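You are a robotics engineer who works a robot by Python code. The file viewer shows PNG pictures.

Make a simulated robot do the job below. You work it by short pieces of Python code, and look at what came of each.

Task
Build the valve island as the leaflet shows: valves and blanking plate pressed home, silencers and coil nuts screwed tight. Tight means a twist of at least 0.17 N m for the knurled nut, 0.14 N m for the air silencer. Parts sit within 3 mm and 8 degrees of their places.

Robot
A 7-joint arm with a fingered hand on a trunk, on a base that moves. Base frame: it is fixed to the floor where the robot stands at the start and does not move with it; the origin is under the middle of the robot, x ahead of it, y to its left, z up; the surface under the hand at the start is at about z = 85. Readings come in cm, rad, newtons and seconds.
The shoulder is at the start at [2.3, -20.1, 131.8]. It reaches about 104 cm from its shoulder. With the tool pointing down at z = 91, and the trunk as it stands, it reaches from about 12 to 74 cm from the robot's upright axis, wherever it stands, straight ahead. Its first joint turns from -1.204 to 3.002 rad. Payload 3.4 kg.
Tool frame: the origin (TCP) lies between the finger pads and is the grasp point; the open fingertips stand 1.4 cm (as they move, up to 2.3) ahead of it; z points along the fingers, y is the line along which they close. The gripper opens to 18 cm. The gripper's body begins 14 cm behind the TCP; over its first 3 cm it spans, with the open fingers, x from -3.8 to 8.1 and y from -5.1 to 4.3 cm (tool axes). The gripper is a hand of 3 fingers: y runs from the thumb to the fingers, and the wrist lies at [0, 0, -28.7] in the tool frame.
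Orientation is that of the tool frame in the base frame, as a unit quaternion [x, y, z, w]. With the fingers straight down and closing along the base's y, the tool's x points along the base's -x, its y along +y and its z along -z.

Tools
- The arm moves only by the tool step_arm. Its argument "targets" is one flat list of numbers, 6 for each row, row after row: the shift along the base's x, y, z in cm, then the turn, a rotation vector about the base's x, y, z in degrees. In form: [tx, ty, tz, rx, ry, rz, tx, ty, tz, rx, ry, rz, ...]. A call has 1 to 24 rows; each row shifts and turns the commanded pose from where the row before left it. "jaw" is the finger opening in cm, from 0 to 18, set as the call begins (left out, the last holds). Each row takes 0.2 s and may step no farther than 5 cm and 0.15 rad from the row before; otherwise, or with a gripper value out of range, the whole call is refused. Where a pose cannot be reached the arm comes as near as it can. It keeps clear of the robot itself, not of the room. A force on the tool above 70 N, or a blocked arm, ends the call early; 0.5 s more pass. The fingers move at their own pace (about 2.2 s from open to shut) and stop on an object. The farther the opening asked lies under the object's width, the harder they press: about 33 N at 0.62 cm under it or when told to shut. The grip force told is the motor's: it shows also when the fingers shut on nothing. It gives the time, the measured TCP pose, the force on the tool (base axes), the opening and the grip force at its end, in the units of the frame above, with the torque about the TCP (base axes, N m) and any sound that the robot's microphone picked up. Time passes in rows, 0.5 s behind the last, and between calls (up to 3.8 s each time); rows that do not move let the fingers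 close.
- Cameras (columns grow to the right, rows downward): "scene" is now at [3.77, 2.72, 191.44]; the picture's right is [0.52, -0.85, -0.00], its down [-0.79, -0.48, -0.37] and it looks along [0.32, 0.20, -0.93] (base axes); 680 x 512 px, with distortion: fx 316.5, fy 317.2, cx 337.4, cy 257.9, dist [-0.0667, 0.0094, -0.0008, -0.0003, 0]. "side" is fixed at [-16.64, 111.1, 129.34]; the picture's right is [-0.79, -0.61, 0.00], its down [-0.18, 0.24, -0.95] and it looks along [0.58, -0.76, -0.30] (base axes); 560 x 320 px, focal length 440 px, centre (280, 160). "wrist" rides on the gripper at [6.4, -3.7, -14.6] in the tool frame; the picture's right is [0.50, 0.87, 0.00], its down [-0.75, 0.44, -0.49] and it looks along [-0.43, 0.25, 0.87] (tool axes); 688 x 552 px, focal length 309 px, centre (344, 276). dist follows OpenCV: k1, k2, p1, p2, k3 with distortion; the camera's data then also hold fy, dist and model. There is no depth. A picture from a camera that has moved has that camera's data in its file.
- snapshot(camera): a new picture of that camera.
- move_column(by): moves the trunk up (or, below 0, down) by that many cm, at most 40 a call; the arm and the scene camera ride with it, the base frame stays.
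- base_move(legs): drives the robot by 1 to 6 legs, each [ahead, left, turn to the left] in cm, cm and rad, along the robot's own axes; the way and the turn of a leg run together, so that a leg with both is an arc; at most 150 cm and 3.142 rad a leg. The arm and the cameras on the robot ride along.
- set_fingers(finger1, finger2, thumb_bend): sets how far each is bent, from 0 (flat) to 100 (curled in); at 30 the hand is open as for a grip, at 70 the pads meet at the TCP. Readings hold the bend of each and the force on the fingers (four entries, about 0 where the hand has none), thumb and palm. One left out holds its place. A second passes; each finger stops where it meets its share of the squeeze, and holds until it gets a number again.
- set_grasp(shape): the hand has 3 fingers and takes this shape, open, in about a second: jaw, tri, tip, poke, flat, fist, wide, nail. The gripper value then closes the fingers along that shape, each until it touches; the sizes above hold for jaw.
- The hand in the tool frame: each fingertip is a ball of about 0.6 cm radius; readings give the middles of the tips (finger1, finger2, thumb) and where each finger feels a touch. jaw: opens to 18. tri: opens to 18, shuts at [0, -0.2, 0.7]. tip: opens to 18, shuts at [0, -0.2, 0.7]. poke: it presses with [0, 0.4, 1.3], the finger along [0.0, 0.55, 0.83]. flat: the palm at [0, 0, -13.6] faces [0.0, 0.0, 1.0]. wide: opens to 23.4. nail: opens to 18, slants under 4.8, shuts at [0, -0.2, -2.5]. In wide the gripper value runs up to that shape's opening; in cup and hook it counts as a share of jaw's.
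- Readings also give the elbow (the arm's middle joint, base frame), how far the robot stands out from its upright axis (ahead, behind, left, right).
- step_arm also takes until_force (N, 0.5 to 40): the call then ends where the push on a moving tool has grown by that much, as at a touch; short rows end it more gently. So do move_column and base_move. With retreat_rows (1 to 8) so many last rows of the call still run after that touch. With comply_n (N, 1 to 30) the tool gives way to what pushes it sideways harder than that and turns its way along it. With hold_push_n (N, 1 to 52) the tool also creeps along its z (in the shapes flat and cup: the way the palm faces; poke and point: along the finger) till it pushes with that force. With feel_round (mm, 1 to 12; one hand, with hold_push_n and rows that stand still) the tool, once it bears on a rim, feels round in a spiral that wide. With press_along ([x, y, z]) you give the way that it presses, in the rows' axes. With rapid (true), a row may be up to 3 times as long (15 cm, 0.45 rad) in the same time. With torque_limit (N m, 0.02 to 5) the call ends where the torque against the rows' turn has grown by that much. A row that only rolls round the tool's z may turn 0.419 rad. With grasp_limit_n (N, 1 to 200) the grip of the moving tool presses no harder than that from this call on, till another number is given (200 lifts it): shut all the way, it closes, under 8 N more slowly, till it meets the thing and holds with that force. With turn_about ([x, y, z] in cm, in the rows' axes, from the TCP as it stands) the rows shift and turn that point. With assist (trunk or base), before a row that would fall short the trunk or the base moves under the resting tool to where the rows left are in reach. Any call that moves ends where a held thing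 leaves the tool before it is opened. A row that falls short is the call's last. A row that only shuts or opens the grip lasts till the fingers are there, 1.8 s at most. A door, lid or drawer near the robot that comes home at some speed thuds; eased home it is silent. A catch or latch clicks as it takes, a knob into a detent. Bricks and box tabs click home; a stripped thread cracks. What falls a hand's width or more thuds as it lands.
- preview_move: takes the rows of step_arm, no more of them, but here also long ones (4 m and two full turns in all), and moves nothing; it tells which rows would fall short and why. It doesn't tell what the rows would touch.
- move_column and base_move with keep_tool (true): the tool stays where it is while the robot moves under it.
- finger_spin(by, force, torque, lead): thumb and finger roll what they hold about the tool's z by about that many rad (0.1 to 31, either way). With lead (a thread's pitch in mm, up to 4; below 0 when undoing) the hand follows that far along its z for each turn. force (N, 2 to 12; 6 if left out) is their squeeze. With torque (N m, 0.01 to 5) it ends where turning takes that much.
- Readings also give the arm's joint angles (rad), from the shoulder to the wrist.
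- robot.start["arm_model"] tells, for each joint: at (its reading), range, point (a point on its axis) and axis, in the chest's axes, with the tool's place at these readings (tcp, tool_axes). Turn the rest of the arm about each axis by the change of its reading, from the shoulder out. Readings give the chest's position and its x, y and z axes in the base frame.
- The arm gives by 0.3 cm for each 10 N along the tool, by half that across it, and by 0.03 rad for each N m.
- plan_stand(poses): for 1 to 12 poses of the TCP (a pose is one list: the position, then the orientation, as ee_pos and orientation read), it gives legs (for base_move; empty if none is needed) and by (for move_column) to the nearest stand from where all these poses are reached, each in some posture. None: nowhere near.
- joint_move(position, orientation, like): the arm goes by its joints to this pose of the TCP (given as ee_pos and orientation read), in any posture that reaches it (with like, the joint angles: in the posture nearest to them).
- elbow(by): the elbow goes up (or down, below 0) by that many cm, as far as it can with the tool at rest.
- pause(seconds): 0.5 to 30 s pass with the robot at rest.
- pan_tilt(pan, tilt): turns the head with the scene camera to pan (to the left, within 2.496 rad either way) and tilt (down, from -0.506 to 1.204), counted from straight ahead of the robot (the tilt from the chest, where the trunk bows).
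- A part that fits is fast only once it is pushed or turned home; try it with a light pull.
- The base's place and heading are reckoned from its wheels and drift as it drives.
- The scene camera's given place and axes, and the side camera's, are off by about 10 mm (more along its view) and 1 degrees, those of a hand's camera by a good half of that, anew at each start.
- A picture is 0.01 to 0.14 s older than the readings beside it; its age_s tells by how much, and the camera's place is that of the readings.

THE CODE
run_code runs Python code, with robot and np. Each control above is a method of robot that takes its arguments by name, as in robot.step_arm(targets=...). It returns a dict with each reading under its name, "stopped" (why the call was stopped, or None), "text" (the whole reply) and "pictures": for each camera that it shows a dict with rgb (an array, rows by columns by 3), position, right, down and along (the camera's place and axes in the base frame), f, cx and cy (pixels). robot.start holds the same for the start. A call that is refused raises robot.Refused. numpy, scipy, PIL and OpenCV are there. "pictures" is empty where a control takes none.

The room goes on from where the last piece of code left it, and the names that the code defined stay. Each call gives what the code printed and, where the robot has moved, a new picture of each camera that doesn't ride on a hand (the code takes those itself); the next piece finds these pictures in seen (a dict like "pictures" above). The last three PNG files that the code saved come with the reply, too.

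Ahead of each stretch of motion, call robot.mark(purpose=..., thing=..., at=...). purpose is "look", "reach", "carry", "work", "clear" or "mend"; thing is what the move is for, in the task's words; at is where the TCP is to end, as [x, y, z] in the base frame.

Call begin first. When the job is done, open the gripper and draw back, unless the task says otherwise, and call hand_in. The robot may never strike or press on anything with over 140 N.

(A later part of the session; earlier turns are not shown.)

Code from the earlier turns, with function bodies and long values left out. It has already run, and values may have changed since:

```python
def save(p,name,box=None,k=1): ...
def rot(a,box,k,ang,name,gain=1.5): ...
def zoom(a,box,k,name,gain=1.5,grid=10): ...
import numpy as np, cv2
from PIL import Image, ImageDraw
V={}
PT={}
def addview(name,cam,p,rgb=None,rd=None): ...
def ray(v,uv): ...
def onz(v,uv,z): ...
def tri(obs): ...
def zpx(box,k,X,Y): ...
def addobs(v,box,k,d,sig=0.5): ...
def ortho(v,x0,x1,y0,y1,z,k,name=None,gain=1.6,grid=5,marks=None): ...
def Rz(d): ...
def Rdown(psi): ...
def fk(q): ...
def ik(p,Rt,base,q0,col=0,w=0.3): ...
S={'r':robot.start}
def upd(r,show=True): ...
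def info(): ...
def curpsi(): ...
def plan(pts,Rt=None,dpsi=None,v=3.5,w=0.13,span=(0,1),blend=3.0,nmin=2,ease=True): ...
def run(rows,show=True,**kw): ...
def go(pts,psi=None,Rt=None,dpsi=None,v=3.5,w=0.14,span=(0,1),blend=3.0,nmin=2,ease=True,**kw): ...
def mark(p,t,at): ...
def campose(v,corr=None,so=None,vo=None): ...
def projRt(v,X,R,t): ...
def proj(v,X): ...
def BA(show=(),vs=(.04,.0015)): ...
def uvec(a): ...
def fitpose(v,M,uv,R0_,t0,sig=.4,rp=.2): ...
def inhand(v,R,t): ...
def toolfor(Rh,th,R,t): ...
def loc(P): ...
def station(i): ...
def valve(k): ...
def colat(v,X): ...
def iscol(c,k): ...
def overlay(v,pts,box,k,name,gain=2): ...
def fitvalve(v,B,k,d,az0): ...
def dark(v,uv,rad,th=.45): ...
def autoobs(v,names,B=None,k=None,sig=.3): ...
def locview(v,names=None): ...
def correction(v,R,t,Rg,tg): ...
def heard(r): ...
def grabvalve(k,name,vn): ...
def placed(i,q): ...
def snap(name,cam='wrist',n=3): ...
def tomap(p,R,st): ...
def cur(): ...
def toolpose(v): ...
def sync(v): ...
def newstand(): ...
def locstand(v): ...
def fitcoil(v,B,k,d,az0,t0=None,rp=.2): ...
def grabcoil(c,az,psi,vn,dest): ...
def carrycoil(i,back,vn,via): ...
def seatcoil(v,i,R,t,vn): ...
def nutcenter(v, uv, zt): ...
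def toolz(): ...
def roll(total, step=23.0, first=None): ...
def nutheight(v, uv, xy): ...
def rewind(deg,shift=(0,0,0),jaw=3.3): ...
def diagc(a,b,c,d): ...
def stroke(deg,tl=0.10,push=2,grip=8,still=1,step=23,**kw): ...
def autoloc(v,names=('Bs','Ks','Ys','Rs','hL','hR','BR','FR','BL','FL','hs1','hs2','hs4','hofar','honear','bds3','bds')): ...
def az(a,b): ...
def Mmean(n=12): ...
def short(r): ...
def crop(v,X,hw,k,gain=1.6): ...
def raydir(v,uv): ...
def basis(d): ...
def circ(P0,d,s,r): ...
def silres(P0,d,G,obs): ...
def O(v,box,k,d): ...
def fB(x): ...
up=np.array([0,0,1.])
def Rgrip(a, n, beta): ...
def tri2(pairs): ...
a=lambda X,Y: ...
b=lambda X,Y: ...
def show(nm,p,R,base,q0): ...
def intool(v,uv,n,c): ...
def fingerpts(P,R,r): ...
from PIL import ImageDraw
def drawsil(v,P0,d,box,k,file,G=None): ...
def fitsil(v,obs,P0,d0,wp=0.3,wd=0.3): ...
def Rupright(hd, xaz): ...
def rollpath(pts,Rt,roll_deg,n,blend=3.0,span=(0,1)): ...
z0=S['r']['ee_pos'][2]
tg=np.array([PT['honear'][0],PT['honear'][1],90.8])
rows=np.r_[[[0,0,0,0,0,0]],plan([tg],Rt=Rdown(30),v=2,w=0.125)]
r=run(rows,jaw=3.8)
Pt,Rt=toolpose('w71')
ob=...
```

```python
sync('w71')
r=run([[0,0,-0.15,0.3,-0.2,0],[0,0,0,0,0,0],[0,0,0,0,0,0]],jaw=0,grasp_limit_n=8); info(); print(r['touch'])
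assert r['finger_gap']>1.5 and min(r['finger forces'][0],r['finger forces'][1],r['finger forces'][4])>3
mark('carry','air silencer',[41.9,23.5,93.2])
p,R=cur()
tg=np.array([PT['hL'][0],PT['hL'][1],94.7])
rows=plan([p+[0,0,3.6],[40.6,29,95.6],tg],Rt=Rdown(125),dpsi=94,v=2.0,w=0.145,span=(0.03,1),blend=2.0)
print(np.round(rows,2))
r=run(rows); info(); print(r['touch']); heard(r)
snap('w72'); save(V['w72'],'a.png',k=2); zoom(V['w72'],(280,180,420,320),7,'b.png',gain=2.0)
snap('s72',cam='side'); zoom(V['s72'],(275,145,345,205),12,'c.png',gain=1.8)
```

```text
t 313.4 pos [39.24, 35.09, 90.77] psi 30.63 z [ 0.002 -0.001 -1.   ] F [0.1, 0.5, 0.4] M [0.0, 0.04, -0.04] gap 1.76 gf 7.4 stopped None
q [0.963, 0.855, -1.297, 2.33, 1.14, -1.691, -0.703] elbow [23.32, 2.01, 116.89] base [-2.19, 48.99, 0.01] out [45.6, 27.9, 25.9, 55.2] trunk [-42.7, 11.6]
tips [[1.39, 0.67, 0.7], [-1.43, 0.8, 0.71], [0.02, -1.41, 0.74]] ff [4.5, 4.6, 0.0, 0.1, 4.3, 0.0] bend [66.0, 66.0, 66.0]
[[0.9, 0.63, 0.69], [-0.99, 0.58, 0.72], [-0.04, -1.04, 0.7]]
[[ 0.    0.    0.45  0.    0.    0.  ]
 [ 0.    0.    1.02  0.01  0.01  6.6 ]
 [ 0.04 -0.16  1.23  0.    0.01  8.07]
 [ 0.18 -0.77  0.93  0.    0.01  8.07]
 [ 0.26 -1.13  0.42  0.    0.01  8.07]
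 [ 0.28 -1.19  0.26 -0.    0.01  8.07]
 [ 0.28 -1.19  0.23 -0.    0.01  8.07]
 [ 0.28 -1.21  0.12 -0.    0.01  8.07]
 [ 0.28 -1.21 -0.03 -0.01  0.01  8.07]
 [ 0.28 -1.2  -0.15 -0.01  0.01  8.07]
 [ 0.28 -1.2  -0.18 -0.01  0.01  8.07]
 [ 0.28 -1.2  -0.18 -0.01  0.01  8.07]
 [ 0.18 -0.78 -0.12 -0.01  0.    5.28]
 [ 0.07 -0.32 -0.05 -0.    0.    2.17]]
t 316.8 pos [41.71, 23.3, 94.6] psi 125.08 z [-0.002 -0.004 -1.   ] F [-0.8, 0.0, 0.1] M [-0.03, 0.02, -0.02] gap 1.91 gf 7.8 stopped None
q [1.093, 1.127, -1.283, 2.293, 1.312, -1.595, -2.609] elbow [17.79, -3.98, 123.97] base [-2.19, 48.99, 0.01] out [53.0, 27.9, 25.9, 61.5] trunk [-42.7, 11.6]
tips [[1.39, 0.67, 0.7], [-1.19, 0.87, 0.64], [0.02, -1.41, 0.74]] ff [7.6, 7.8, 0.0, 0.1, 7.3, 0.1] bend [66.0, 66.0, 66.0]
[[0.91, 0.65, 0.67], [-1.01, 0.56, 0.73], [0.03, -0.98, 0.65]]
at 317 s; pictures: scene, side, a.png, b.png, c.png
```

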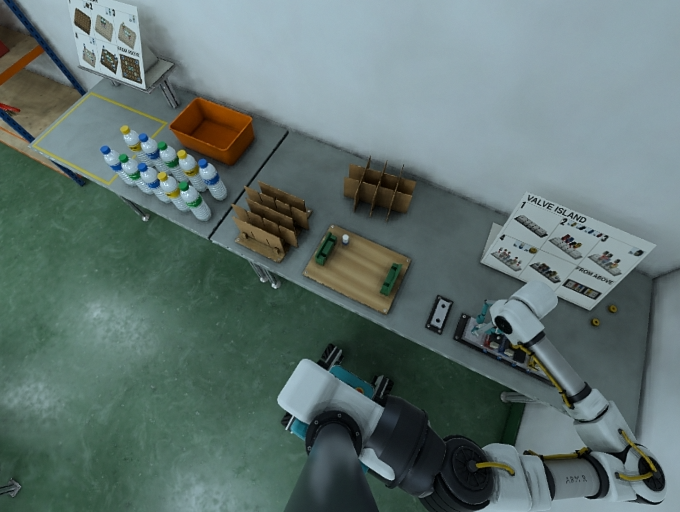

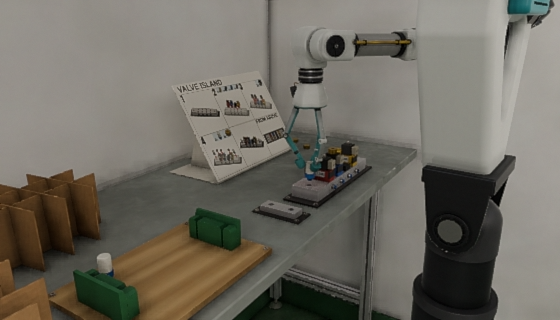

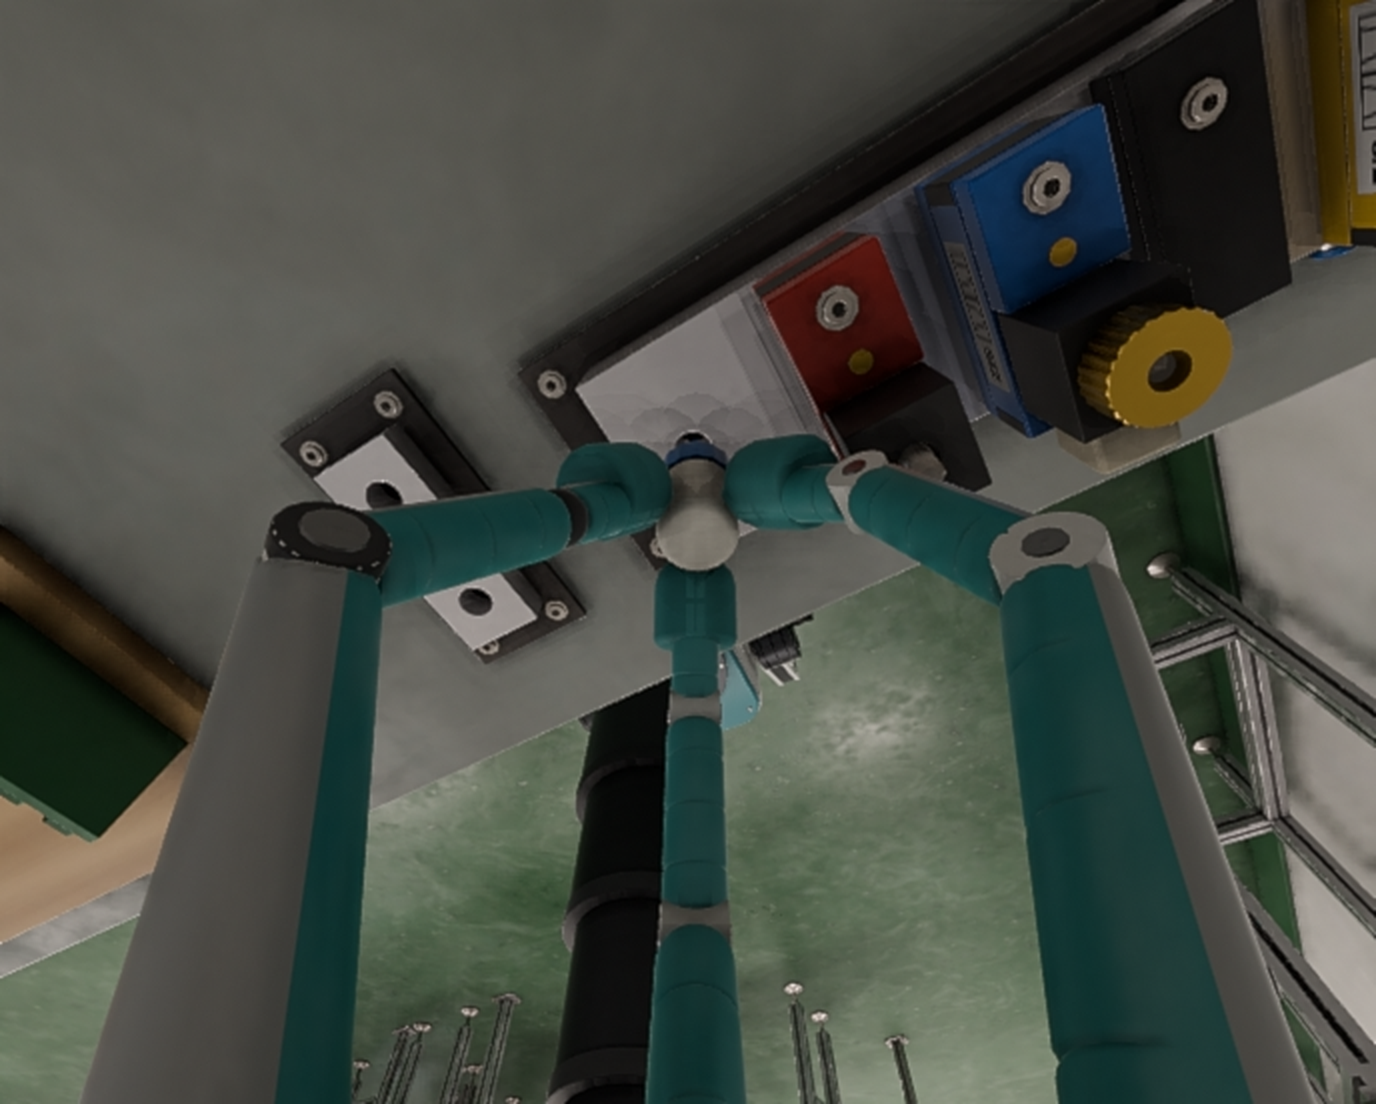

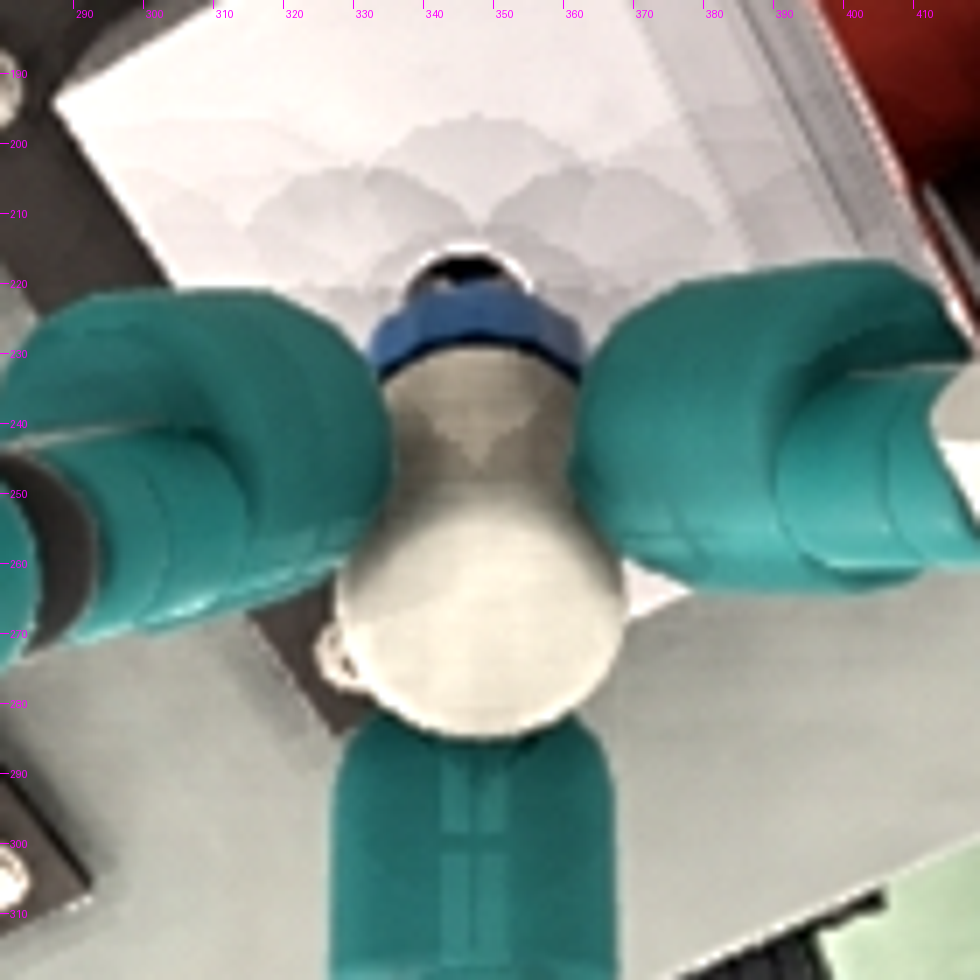

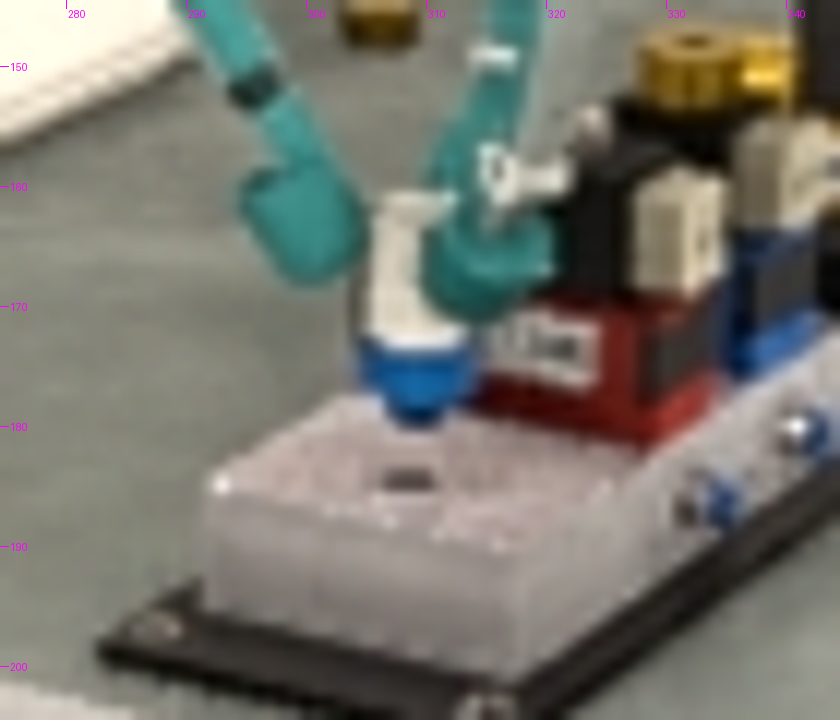

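```python
autoobs('w72',{'hs1':(387,403),'hs2':(313,454),'hs3':(556,610),'BL':(551,384),'honear':(476,601),'Rs':(839,308),'Bs':(1050,186),'Ks':(1208,101)})
locview('w72'); Pt,Rt=toolpose('w72'); print(Pt,Rt[:,2])
ob=O('w72',(280,180),7,{'w':[(338,590),(626,590)],'wb':[(395,372),(435,352),(480,345),(525,353),(565,374)],'cb':[(415,297),(478,284),(535,297)],'top':[(355,670),(415,725),(485,740),(550,725),(612,668)]})
res=fitsil('w72',ob,Pt+Rt@np.array([0,0.05,4.05]),-Rt[:,2],wp=0.1,wd=0.03)
print('thread end',(res[0]-0.85*res[1]).round(2),'hole',PT['hL'])
zoom(V['w72'],(280,180,420,320),7,'b.png',gain=2.0); drawsil('w72',res[0],res[1],(280,180),7,'b.png')
im=Image.open('b.png'); dr=ImageDraw.Draw(im); U=(proj(V['w72'],circ(PT['hL'],up,0,0.675))-[280,180]+.5)*7; dr.line([tuple(x) for x in U],fill=(0,255,0)); im.save('b.png')
uh=proj(V['s72'],PT['hL'])
for s_ in (-0.85,0,1.16,3.97): print(s_,((proj(V['s72'],res[0]+s_*res[1])-uh)*12+[410,479]).round(0))
```

```text
[('hs1', [-0.6, 1.8]), ('hs2', [-0.9, 1.1]), ('hs3', [-0.2, 1.5]), ('BL', [0.1, 1.0]), ('honear', [-0.1, 0.4]), ('Rs', [-0.1, 1.0]), ('Bs', [0.9, 1.0]), ('Ks', [1.0, 1.0])]
view off [ 0.123  0.077 -0.016  0.001 -0.     0.   ] [('hs1', 0.1), ('hs2', 0.3), ('hs3', 0.9), ('BL', 0.9), ('honear', 0.5), ('Rs', 1.0), ('Bs', 2.1), ('Ks', 0.3)]
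[41.962 23.033 94.653] [-0.002 -0.005 -1.   ]
res [-0.3 -0.4  0.3  0.2  0.2  0.1  0.2 -0.1 -0.2 -0.4  0.2 -0.  -0.   0.1  0.4]
shoulder [41.89 23.08 90.69] axis [-0.014  0.001  1.   ] | in tool [-0.09  0.01  3.96] [-0.006  0.016 -1.   ]
thread end [41.91 23.08 89.84] hole [41.958 23.139 88.299]
-0.85 [415. 411.]
0 [416. 373.]
1.16 [417. 322.]
3.97 [421. 196.]
at 317 s; pictures: b.png
```

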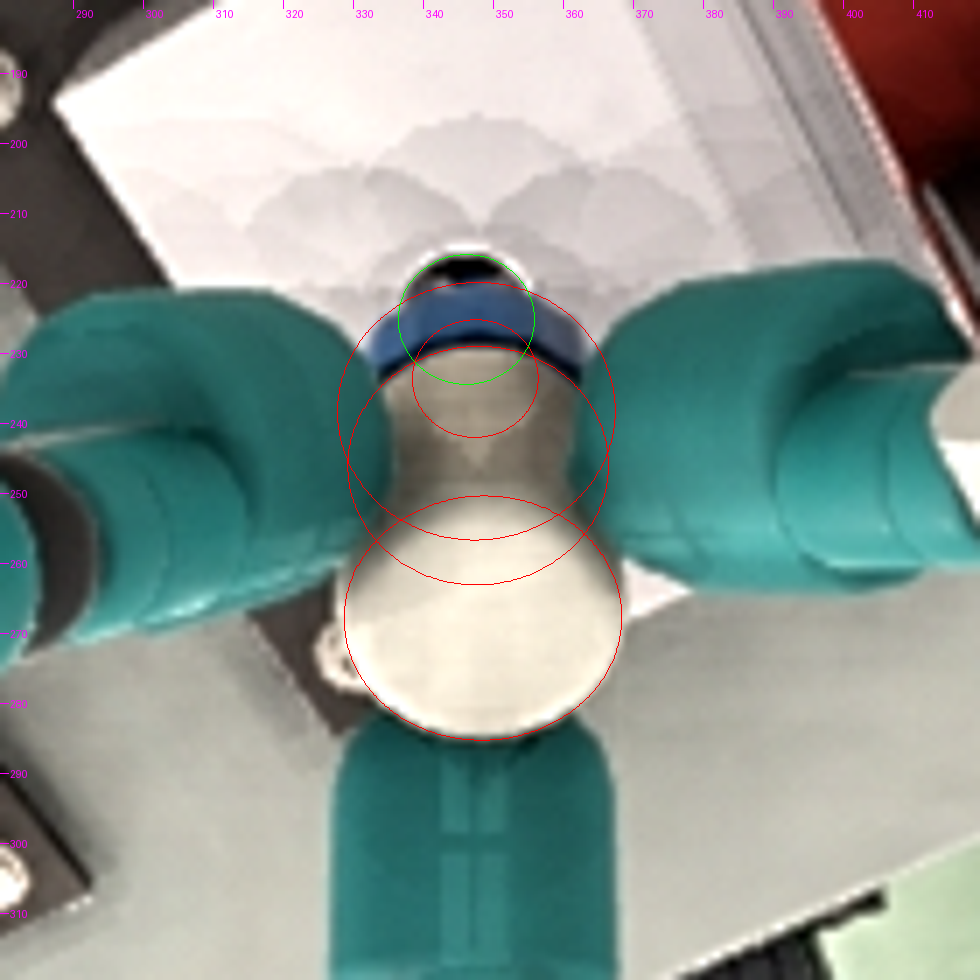

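```python
sync('w72'); z0=S['r']['ee_pos'][2]
rows=[[0.02,0.03,-0.4,0.1,0,0],[0.02,0.03,-0.5,0.1,0,0],[0,0,-0.35,0,0,0]]+[[0,0,-0.15,0,0,0]]*8
r=run(rows,until_force=2.5); info(); print(r['touch']); heard(r); print('dz',r['ee_pos'][2]-z0)
snap('w73'); save(V['w73'],'a.png',k=2); zoom(V['w73'],(280,180,420,320),7,'b.png',gain=2.0)
snap('s73',cam='side'); zoom(V['s73'],(275,145,345,205),12,'c.png',gain=1.8)
```

```text
t 318.9 pos [41.86, 23.54, 93.03] psi 125.39 z [-0.001 -0.006 -1.   ] F [1.1, -0.8, 0.1] M [-0.01, -0.02, 0.02] gap 1.94 gf 8.3 stopped stopped in row 8: the force on the tool changed by as much as was asked; the commanded pose now lies on the row's line, as far along as the tool got
q [1.094, 1.122, -1.33, 2.283, 1.279, -1.562, -2.615] elbow [18.25, -4.65, 123.63] base [-2.19, 48.99, 0.01] out [53.1, 27.9, 25.9, 61.3] trunk [-42.6, 11.6]
tips [[1.24, 0.76, 0.61], [-1.39, 0.67, 0.66], [0.02, -1.41, 0.74]] ff [7.5, 7.9, 0.1, 0.0, 7.6, 0.0] bend [67.0, 66.0, 66.0]
[[0.87, 0.62, 0.73], [-1.01, 0.58, 0.73], [-0.03, -1.01, 0.62]]
dz -1.5699999999999932
at 319 s; pictures: scene, side, a.png, b.png, c.png
```

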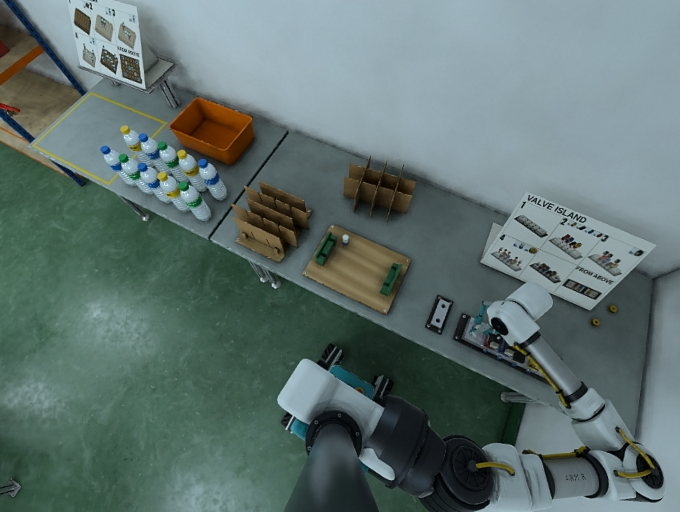

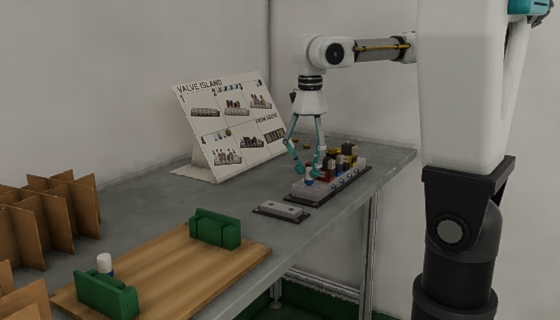

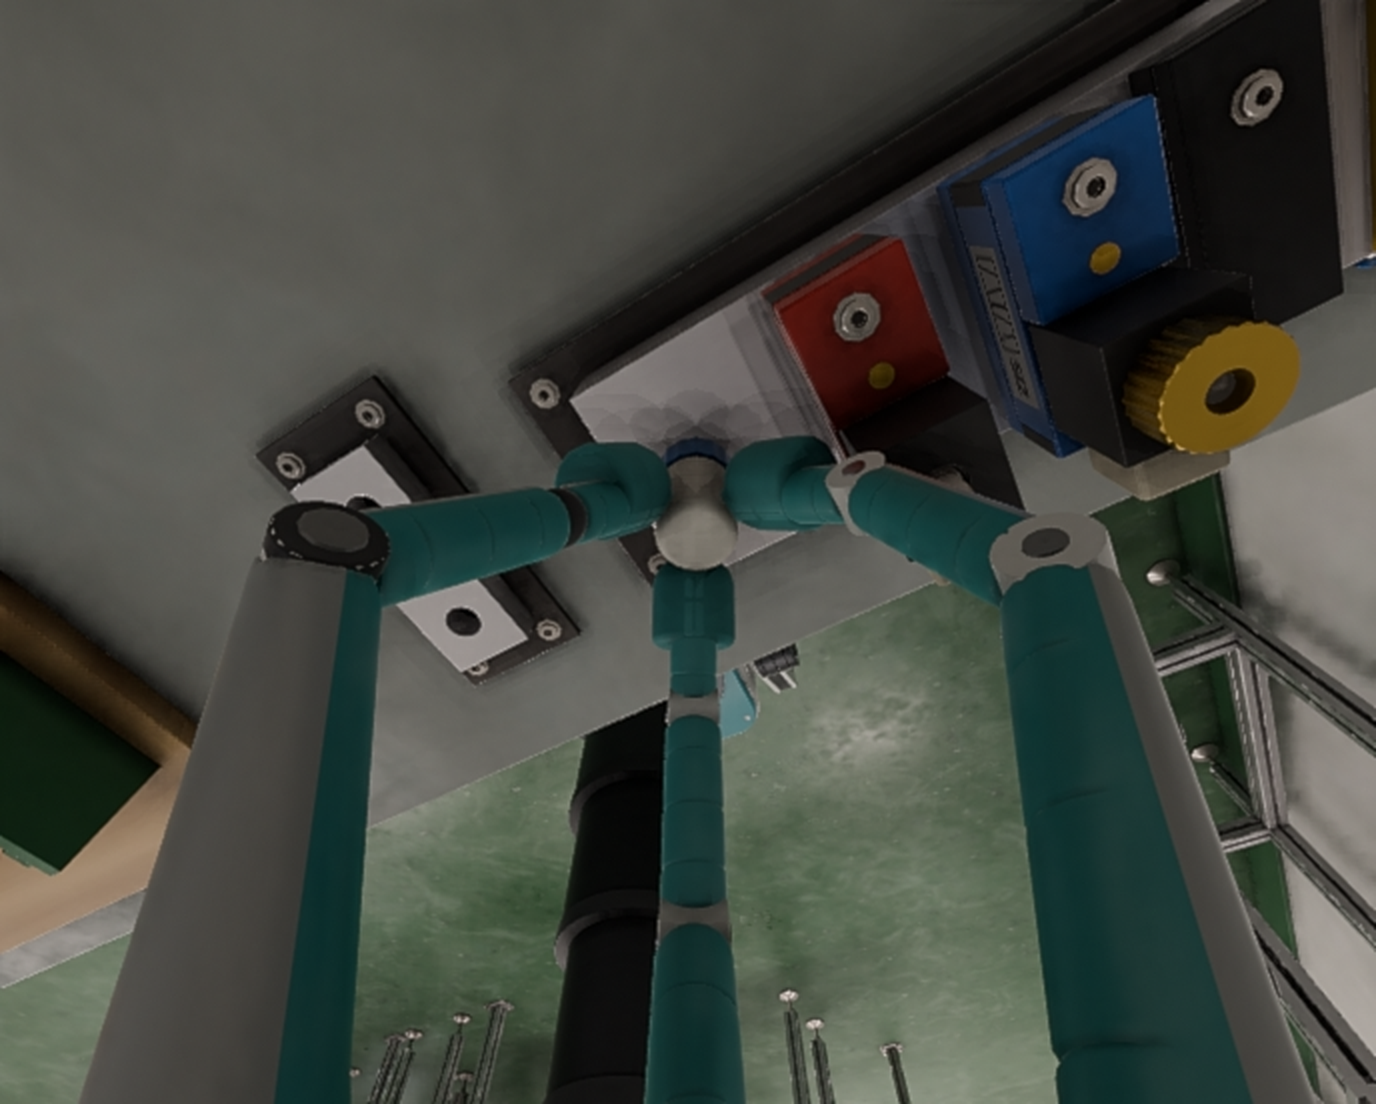

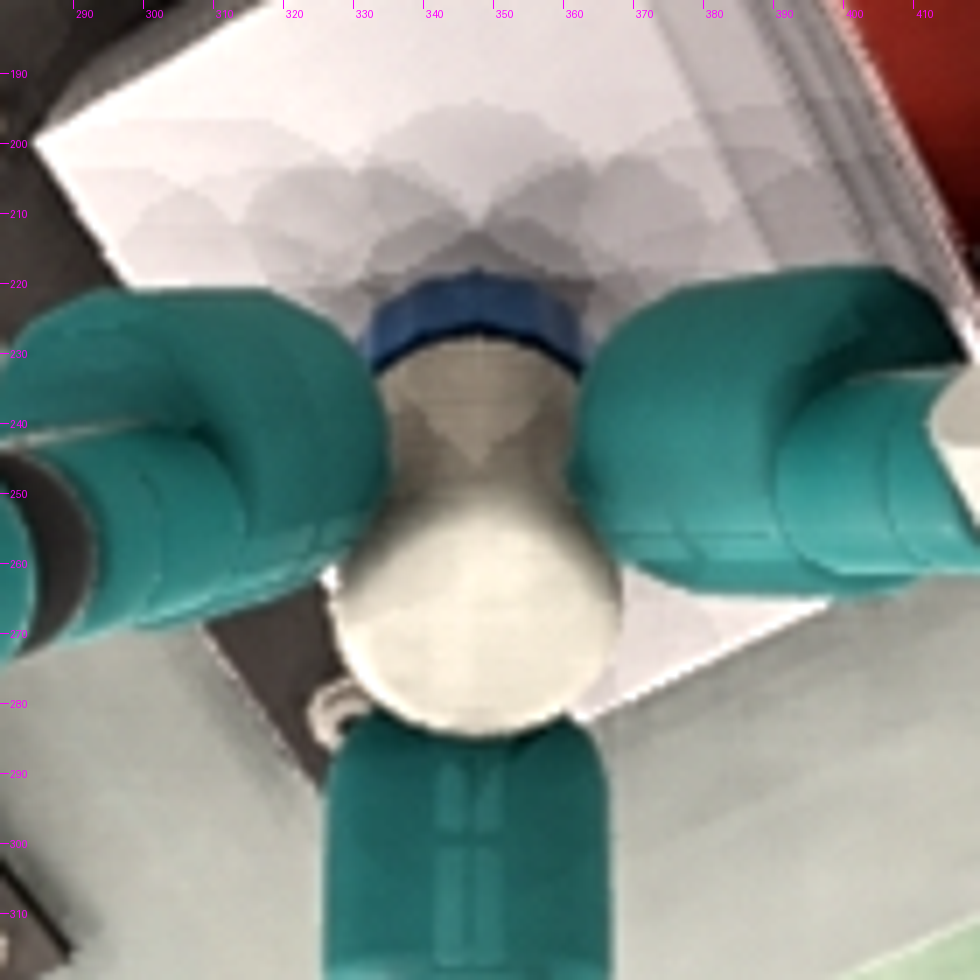

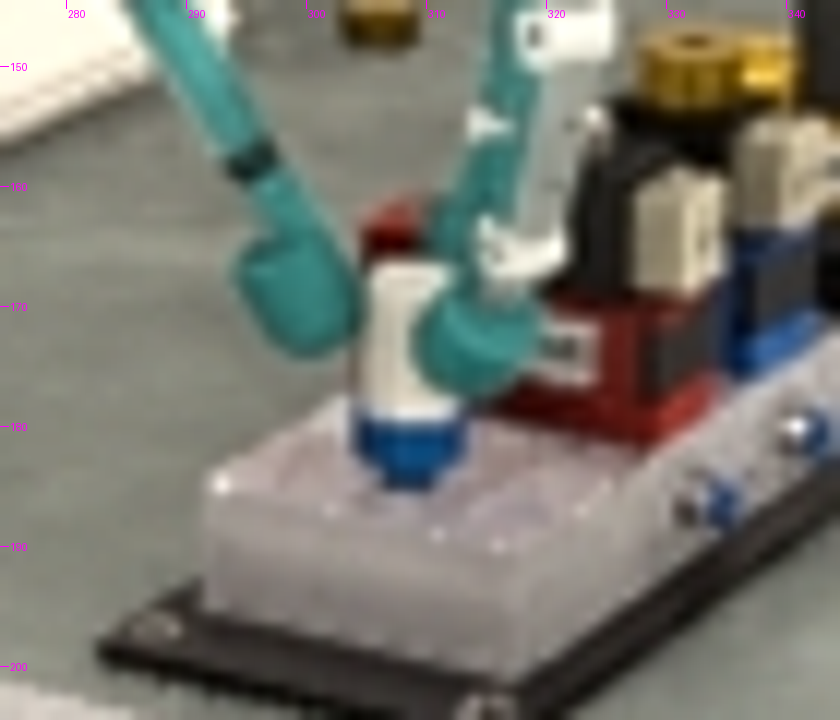

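```python
def quickloc(v,names):
    d={}
    for n in names:
        u=proj(V[v],np.array(PT[n]))
        if 10<u[0]<678 and 10<u[1]<542: d[n]=tuple(2*(u+.5))
    autoobs(v,d); locview(v); tp=toolpose(v); print('TCP',tp[0].round(2),tp[1][:,2].round(3)); return tp
quickloc('w73',['hs1','hs2','hs3','BL','honear','Rs','Ks'])
mark('work','air silencer',[41.85,23.5,92.4])
z0=S['r']['ee_pos'][2]
r=run([[0,0,0,0,0,0]]*2+roll(305),hold_push_n=3,torque_limit=0.10); info(); print(r['touch']); heard(r); print('dz',r['ee_pos'][2]-z0)
snap('w74'); save(V['w74'],'a.png',k=2); zoom(V['w74'],(280,180,420,320),7,'b.png',gain=2.0)
snap('s74',cam='side'); zoom(V['s74'],(275,145,345,205),12,'c.png',gain=1.8)
```

```text
[('hs1', [3.5, -0.1]), ('hs2', [2.8, -0.3]), ('hs3', [-3.5, 0.9]), ('BL', [4.0, 0.2]), ('honear', [2.4, -0.7]), ('Rs', [3.6, 0.1]), ('Ks', [3.0, 0.4])]
view off [ 0.013  0.149  0.068  0.001 -0.004  0.001] [('hs1', 0.4), ('hs2', 0.3), ('hs3', 5.7), ('BL', 1.1), ('honear', 0.6), ('Rs', 0.2), ('Ks', 0.3)]
TCP [41.94 23.08 93.05] [ 0.003 -0.008 -1.   ]
t 322.7 pos [41.95, 23.59, 92.91] psi -115.99 z [ 0.002 -0.011 -1.   ] F [1.5, 1.3, 2.1] M [-0.31, -0.05, -0.08] gap 1.98 gf 7.8 stopped stopped in row 16: the torque grew by the amount asked; the commanded pose is now the measured one
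q [0.803, 1.045, -0.993, 2.276, 1.206, -1.721, 1.555] elbow [17.29, -2.67, 117.85] base [-2.19, 49.0, 0.01] out [50.0, 27.9, 25.9, 60.4] trunk [-42.6, 11.6]
tips [[1.01, 1.01, 0.71], [-1.5, 0.41, 0.71], [-0.03, -1.44, 0.61]] ff [6.2, 16.7, 0.0, 0.0, 7.2, 0.0] bend [67.0, 66.0, 66.0]
[[0.76, 0.74, 0.75], [-1.22, 0.44, 0.64], [0.05, -1.02, 0.62]]
dz -0.12000000000000455
at 323 s; pictures: scene, side, a.png, b.png, c.png
```

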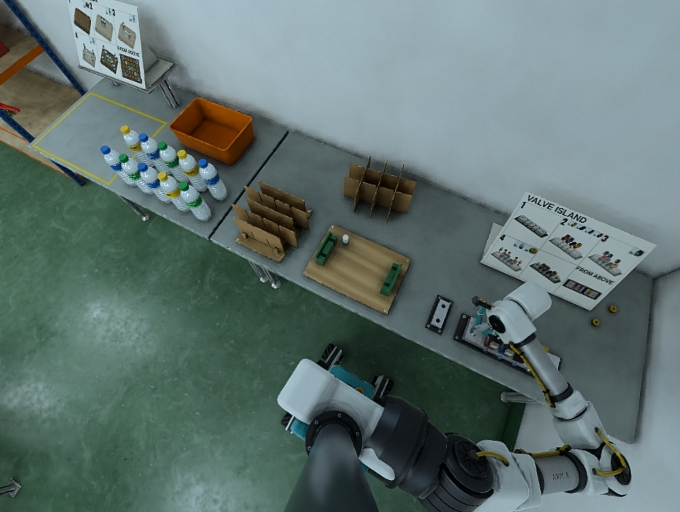

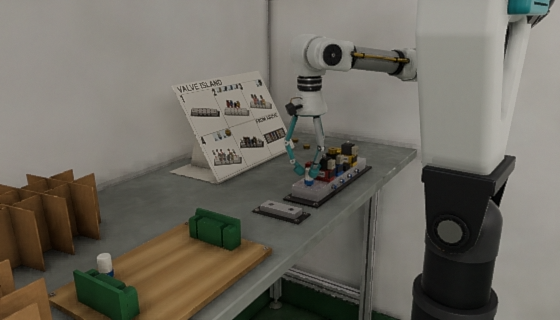

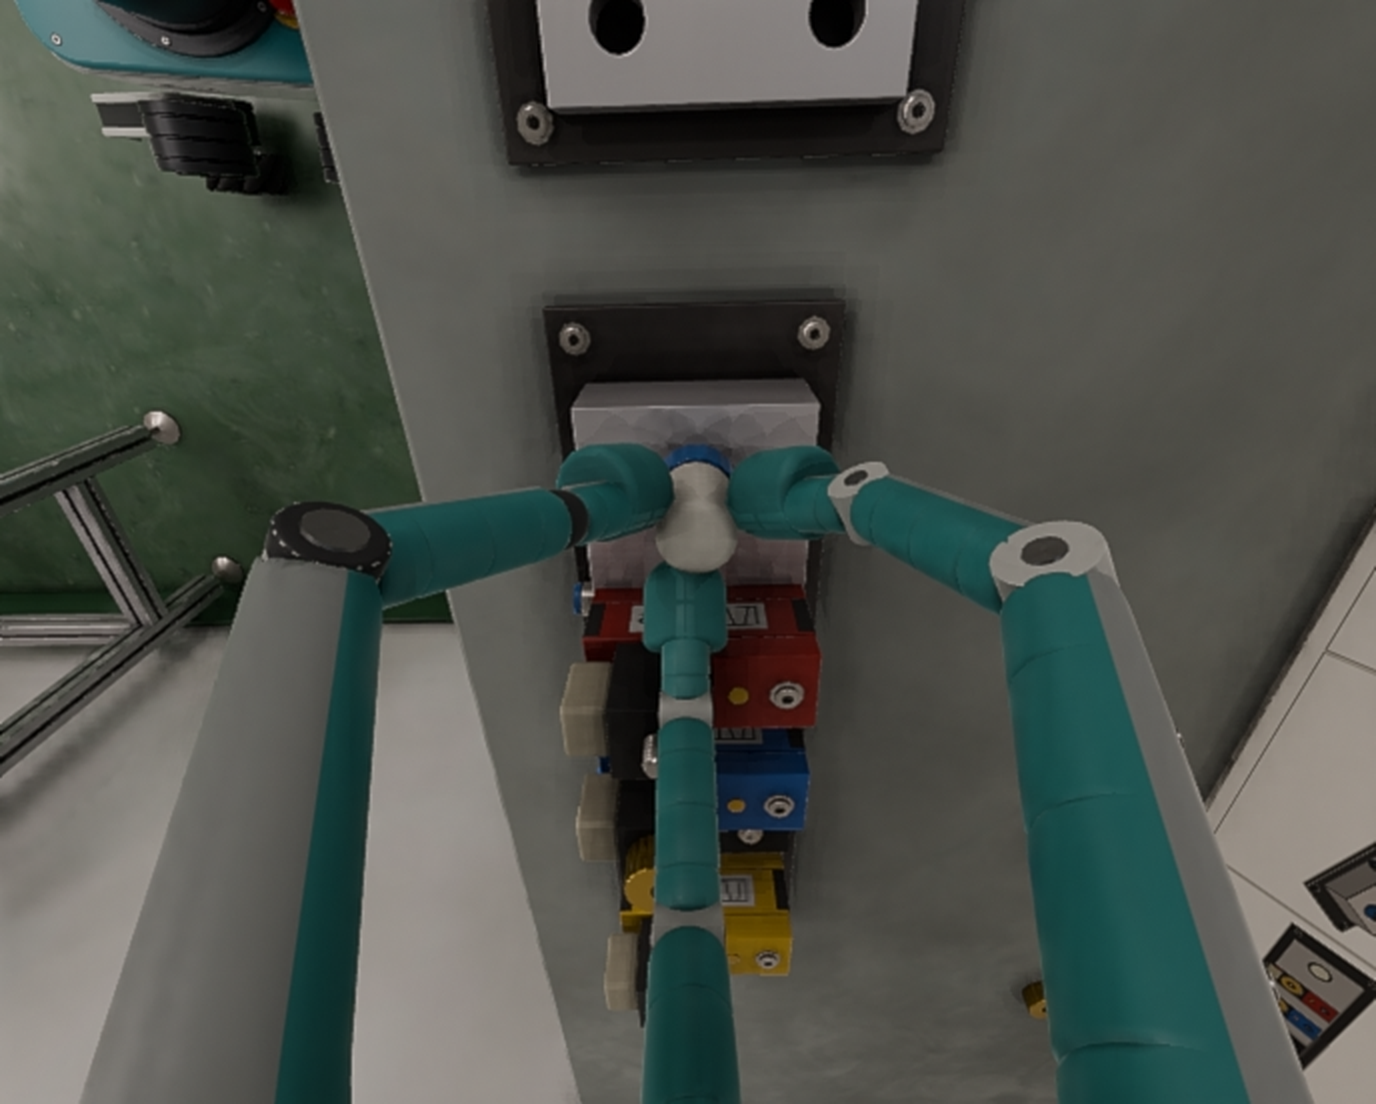

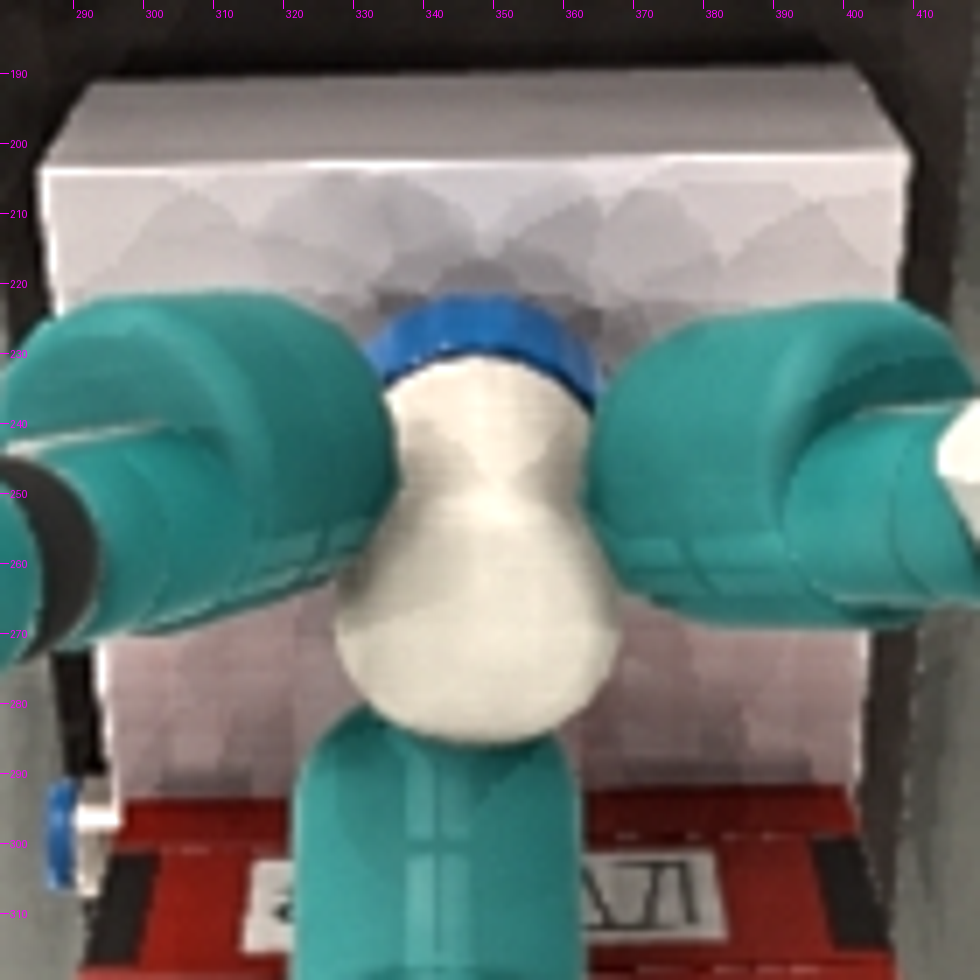

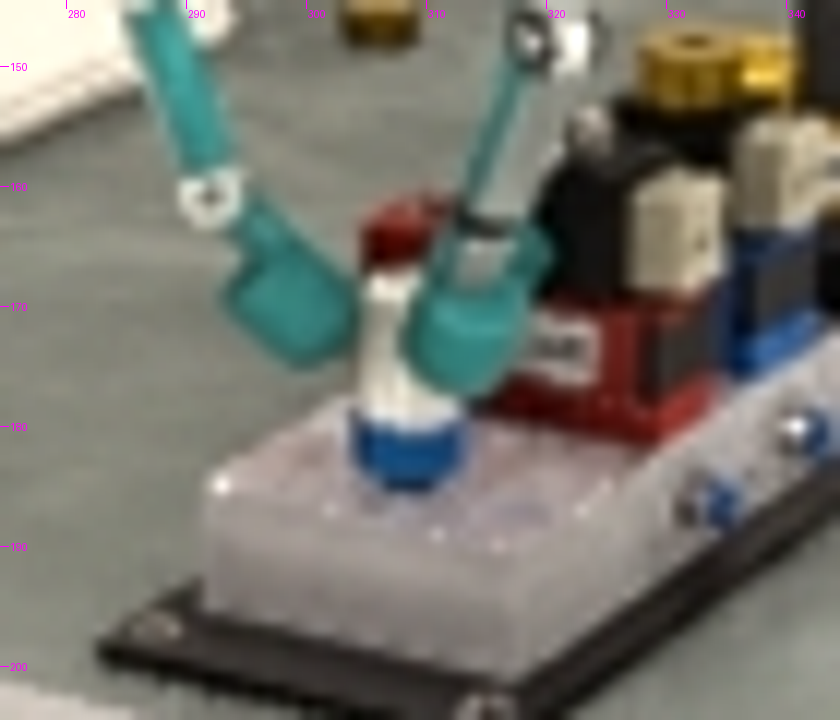

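```python
autoobs('w74',{'hs1':(918,109),'hs3':(534,122),'BL':(814,332),'FL':(574,339),'Rs':(787,695),'Bs':(779,806),'Ys':(767,960)})
locview('w74'); Pt,Rt=toolpose('w74'); print(Pt,Rt[:,2])
ob=O('w74',(280,180),7,{'w':[(337,625),(620,625)],'wb':[(395,390),(435,363),(480,355),(530,366),(575,395)],'cb':[(410,316),(480,294),(550,318)],'top':[(355,680),(410,730),(480,745),(545,730),(605,675)]})
res=fitsil('w74',ob,Pt+Rt@np.array([0,0.05,3.96]),up.copy(),wp=0.1,wd=0.02)
ob=O('w73',(280,180),7,{'w':[(335,595),(621,595)],'wb':[(390,364),(435,340),(480,334),(525,344),(570,368)],'cb':[(410,289),(478,270),(545,290)],'top':[(352,670),(410,722),(480,737),(545,722),(607,668)]})
Pt3,Rt3=toolpose('w73'); res3=fitsil('w73',ob,Pt3+Rt3@np.array([0,0.05,3.96]),up.copy(),wp=0.1,wd=0.02)
zoom(V['w74'],(270,310,420,440),7,'a.png',gain=2.5)
```

```text
[('hs1', [0.2, 0.8]), ('hs3', [-0.3, 0.3]), ('BL', [0.4, 1.2]), ('FL', [-0.1, 0.7]), ('Rs', [0.3, 2.5]), ('Bs', [0.3, 2.4]), ('Ys', [0.6, 2.0])]
view off [ 0.094 -0.002  0.074  0.003  0.002 -0.011] [('hs1', 0.8), ('hs3', 1.5), ('BL', 0.9), ('FL', 0.5), ('Rs', 0.0), ('Bs', 1.3), ('Ys', 0.2)]
[41.991 23.435 92.947] [ 0.002 -0.008 -1.   ]
res [-1.  -0.9 -0.3  0.3  0.3  0.1  0.  -0.3  0.2 -0.7  0.2  0.  -0.1 -0.1  0.1]
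shoulder [42.02 23.17 88.9 ] axis [-0.01  0.01  1.  ] | in tool [-0.2   0.13  4.05] [-0.002 -0.008 -1.   ]
res [-0.7 -0.8  0.3  0.4  0.4  0.1  0.3 -0.4  0.  -0.4  0.2  0.1  0.1  0.   0.3]
shoulder [42.04 23.05 89.2 ] axis [-0.033  0.018  0.999] | in tool [ 0.04 -0.07  3.86] [-0.025  0.018 -1.   ]
at 323 s; pictures: a.png
```

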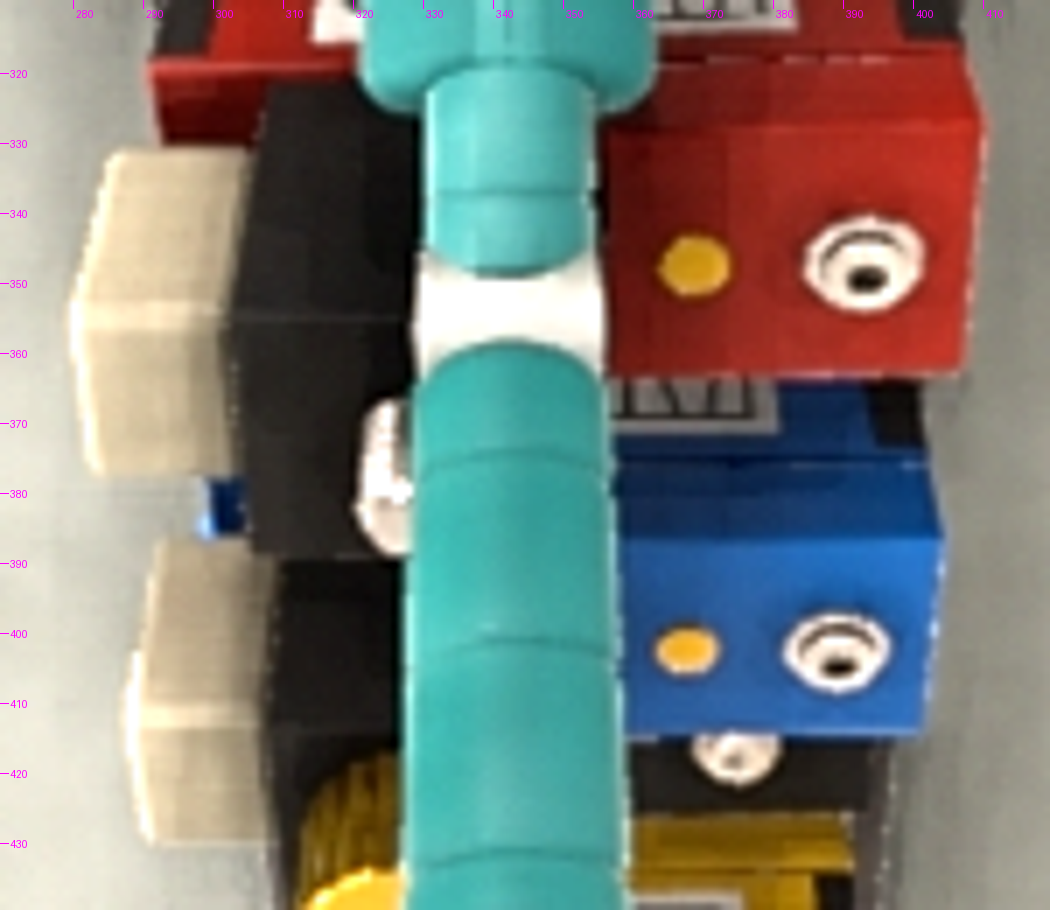

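```python
rows=[[0,0,0,-2.5,0,0],[-0.01,-0.05,0,-3.8,0,0],[-0.01,-0.06,0,-3.8,0,0],[0,-0.04,0,-2.4,0,0]]
r=run(rows,jaw=0,grasp_limit_n=4,turn_about=[0,0,-0.7]); info(); print(r['touch']); heard(r)
snap('w75'); save(V['w75'],'a.png',k=2); zoom(V['w75'],(280,180,420,320),7,'b.png',gain=2.0)
snap('s75',cam='side'); zoom(V['s75'],(275,135,345,205),12,'c.png',gain=1.8)
```

```text
t 324.1 pos [41.85, 23.62, 92.99] psi -114.71 z [-0.001 -0.211 -0.977] F [1.8, 1.6, 0.5] M [0.13, 0.0, 0.0] gap 1.84 gf 3.9 stopped None
q [0.911, 0.939, -1.157, 2.272, 1.11, -1.904, 1.641] elbow [20.95, -0.09, 117.41] base [-2.19, 48.99, 0.01] out [49.8, 27.9, 25.9, 57.6] trunk [-42.6, 11.6]
tips [[1.38, 0.83, 0.79], [-1.27, 0.78, 0.68], [0.05, -1.5, 0.72]] ff [5.5, 3.5, 0.1, 0.0, 4.1, 0.0] bend [66.0, 66.0, 66.0]
[[0.98, 0.56, 0.65], [-0.97, 0.6, 0.58], [0.04, -0.91, 0.76]]
at 324 s; pictures: scene, side, a.png, b.png, c.png
```

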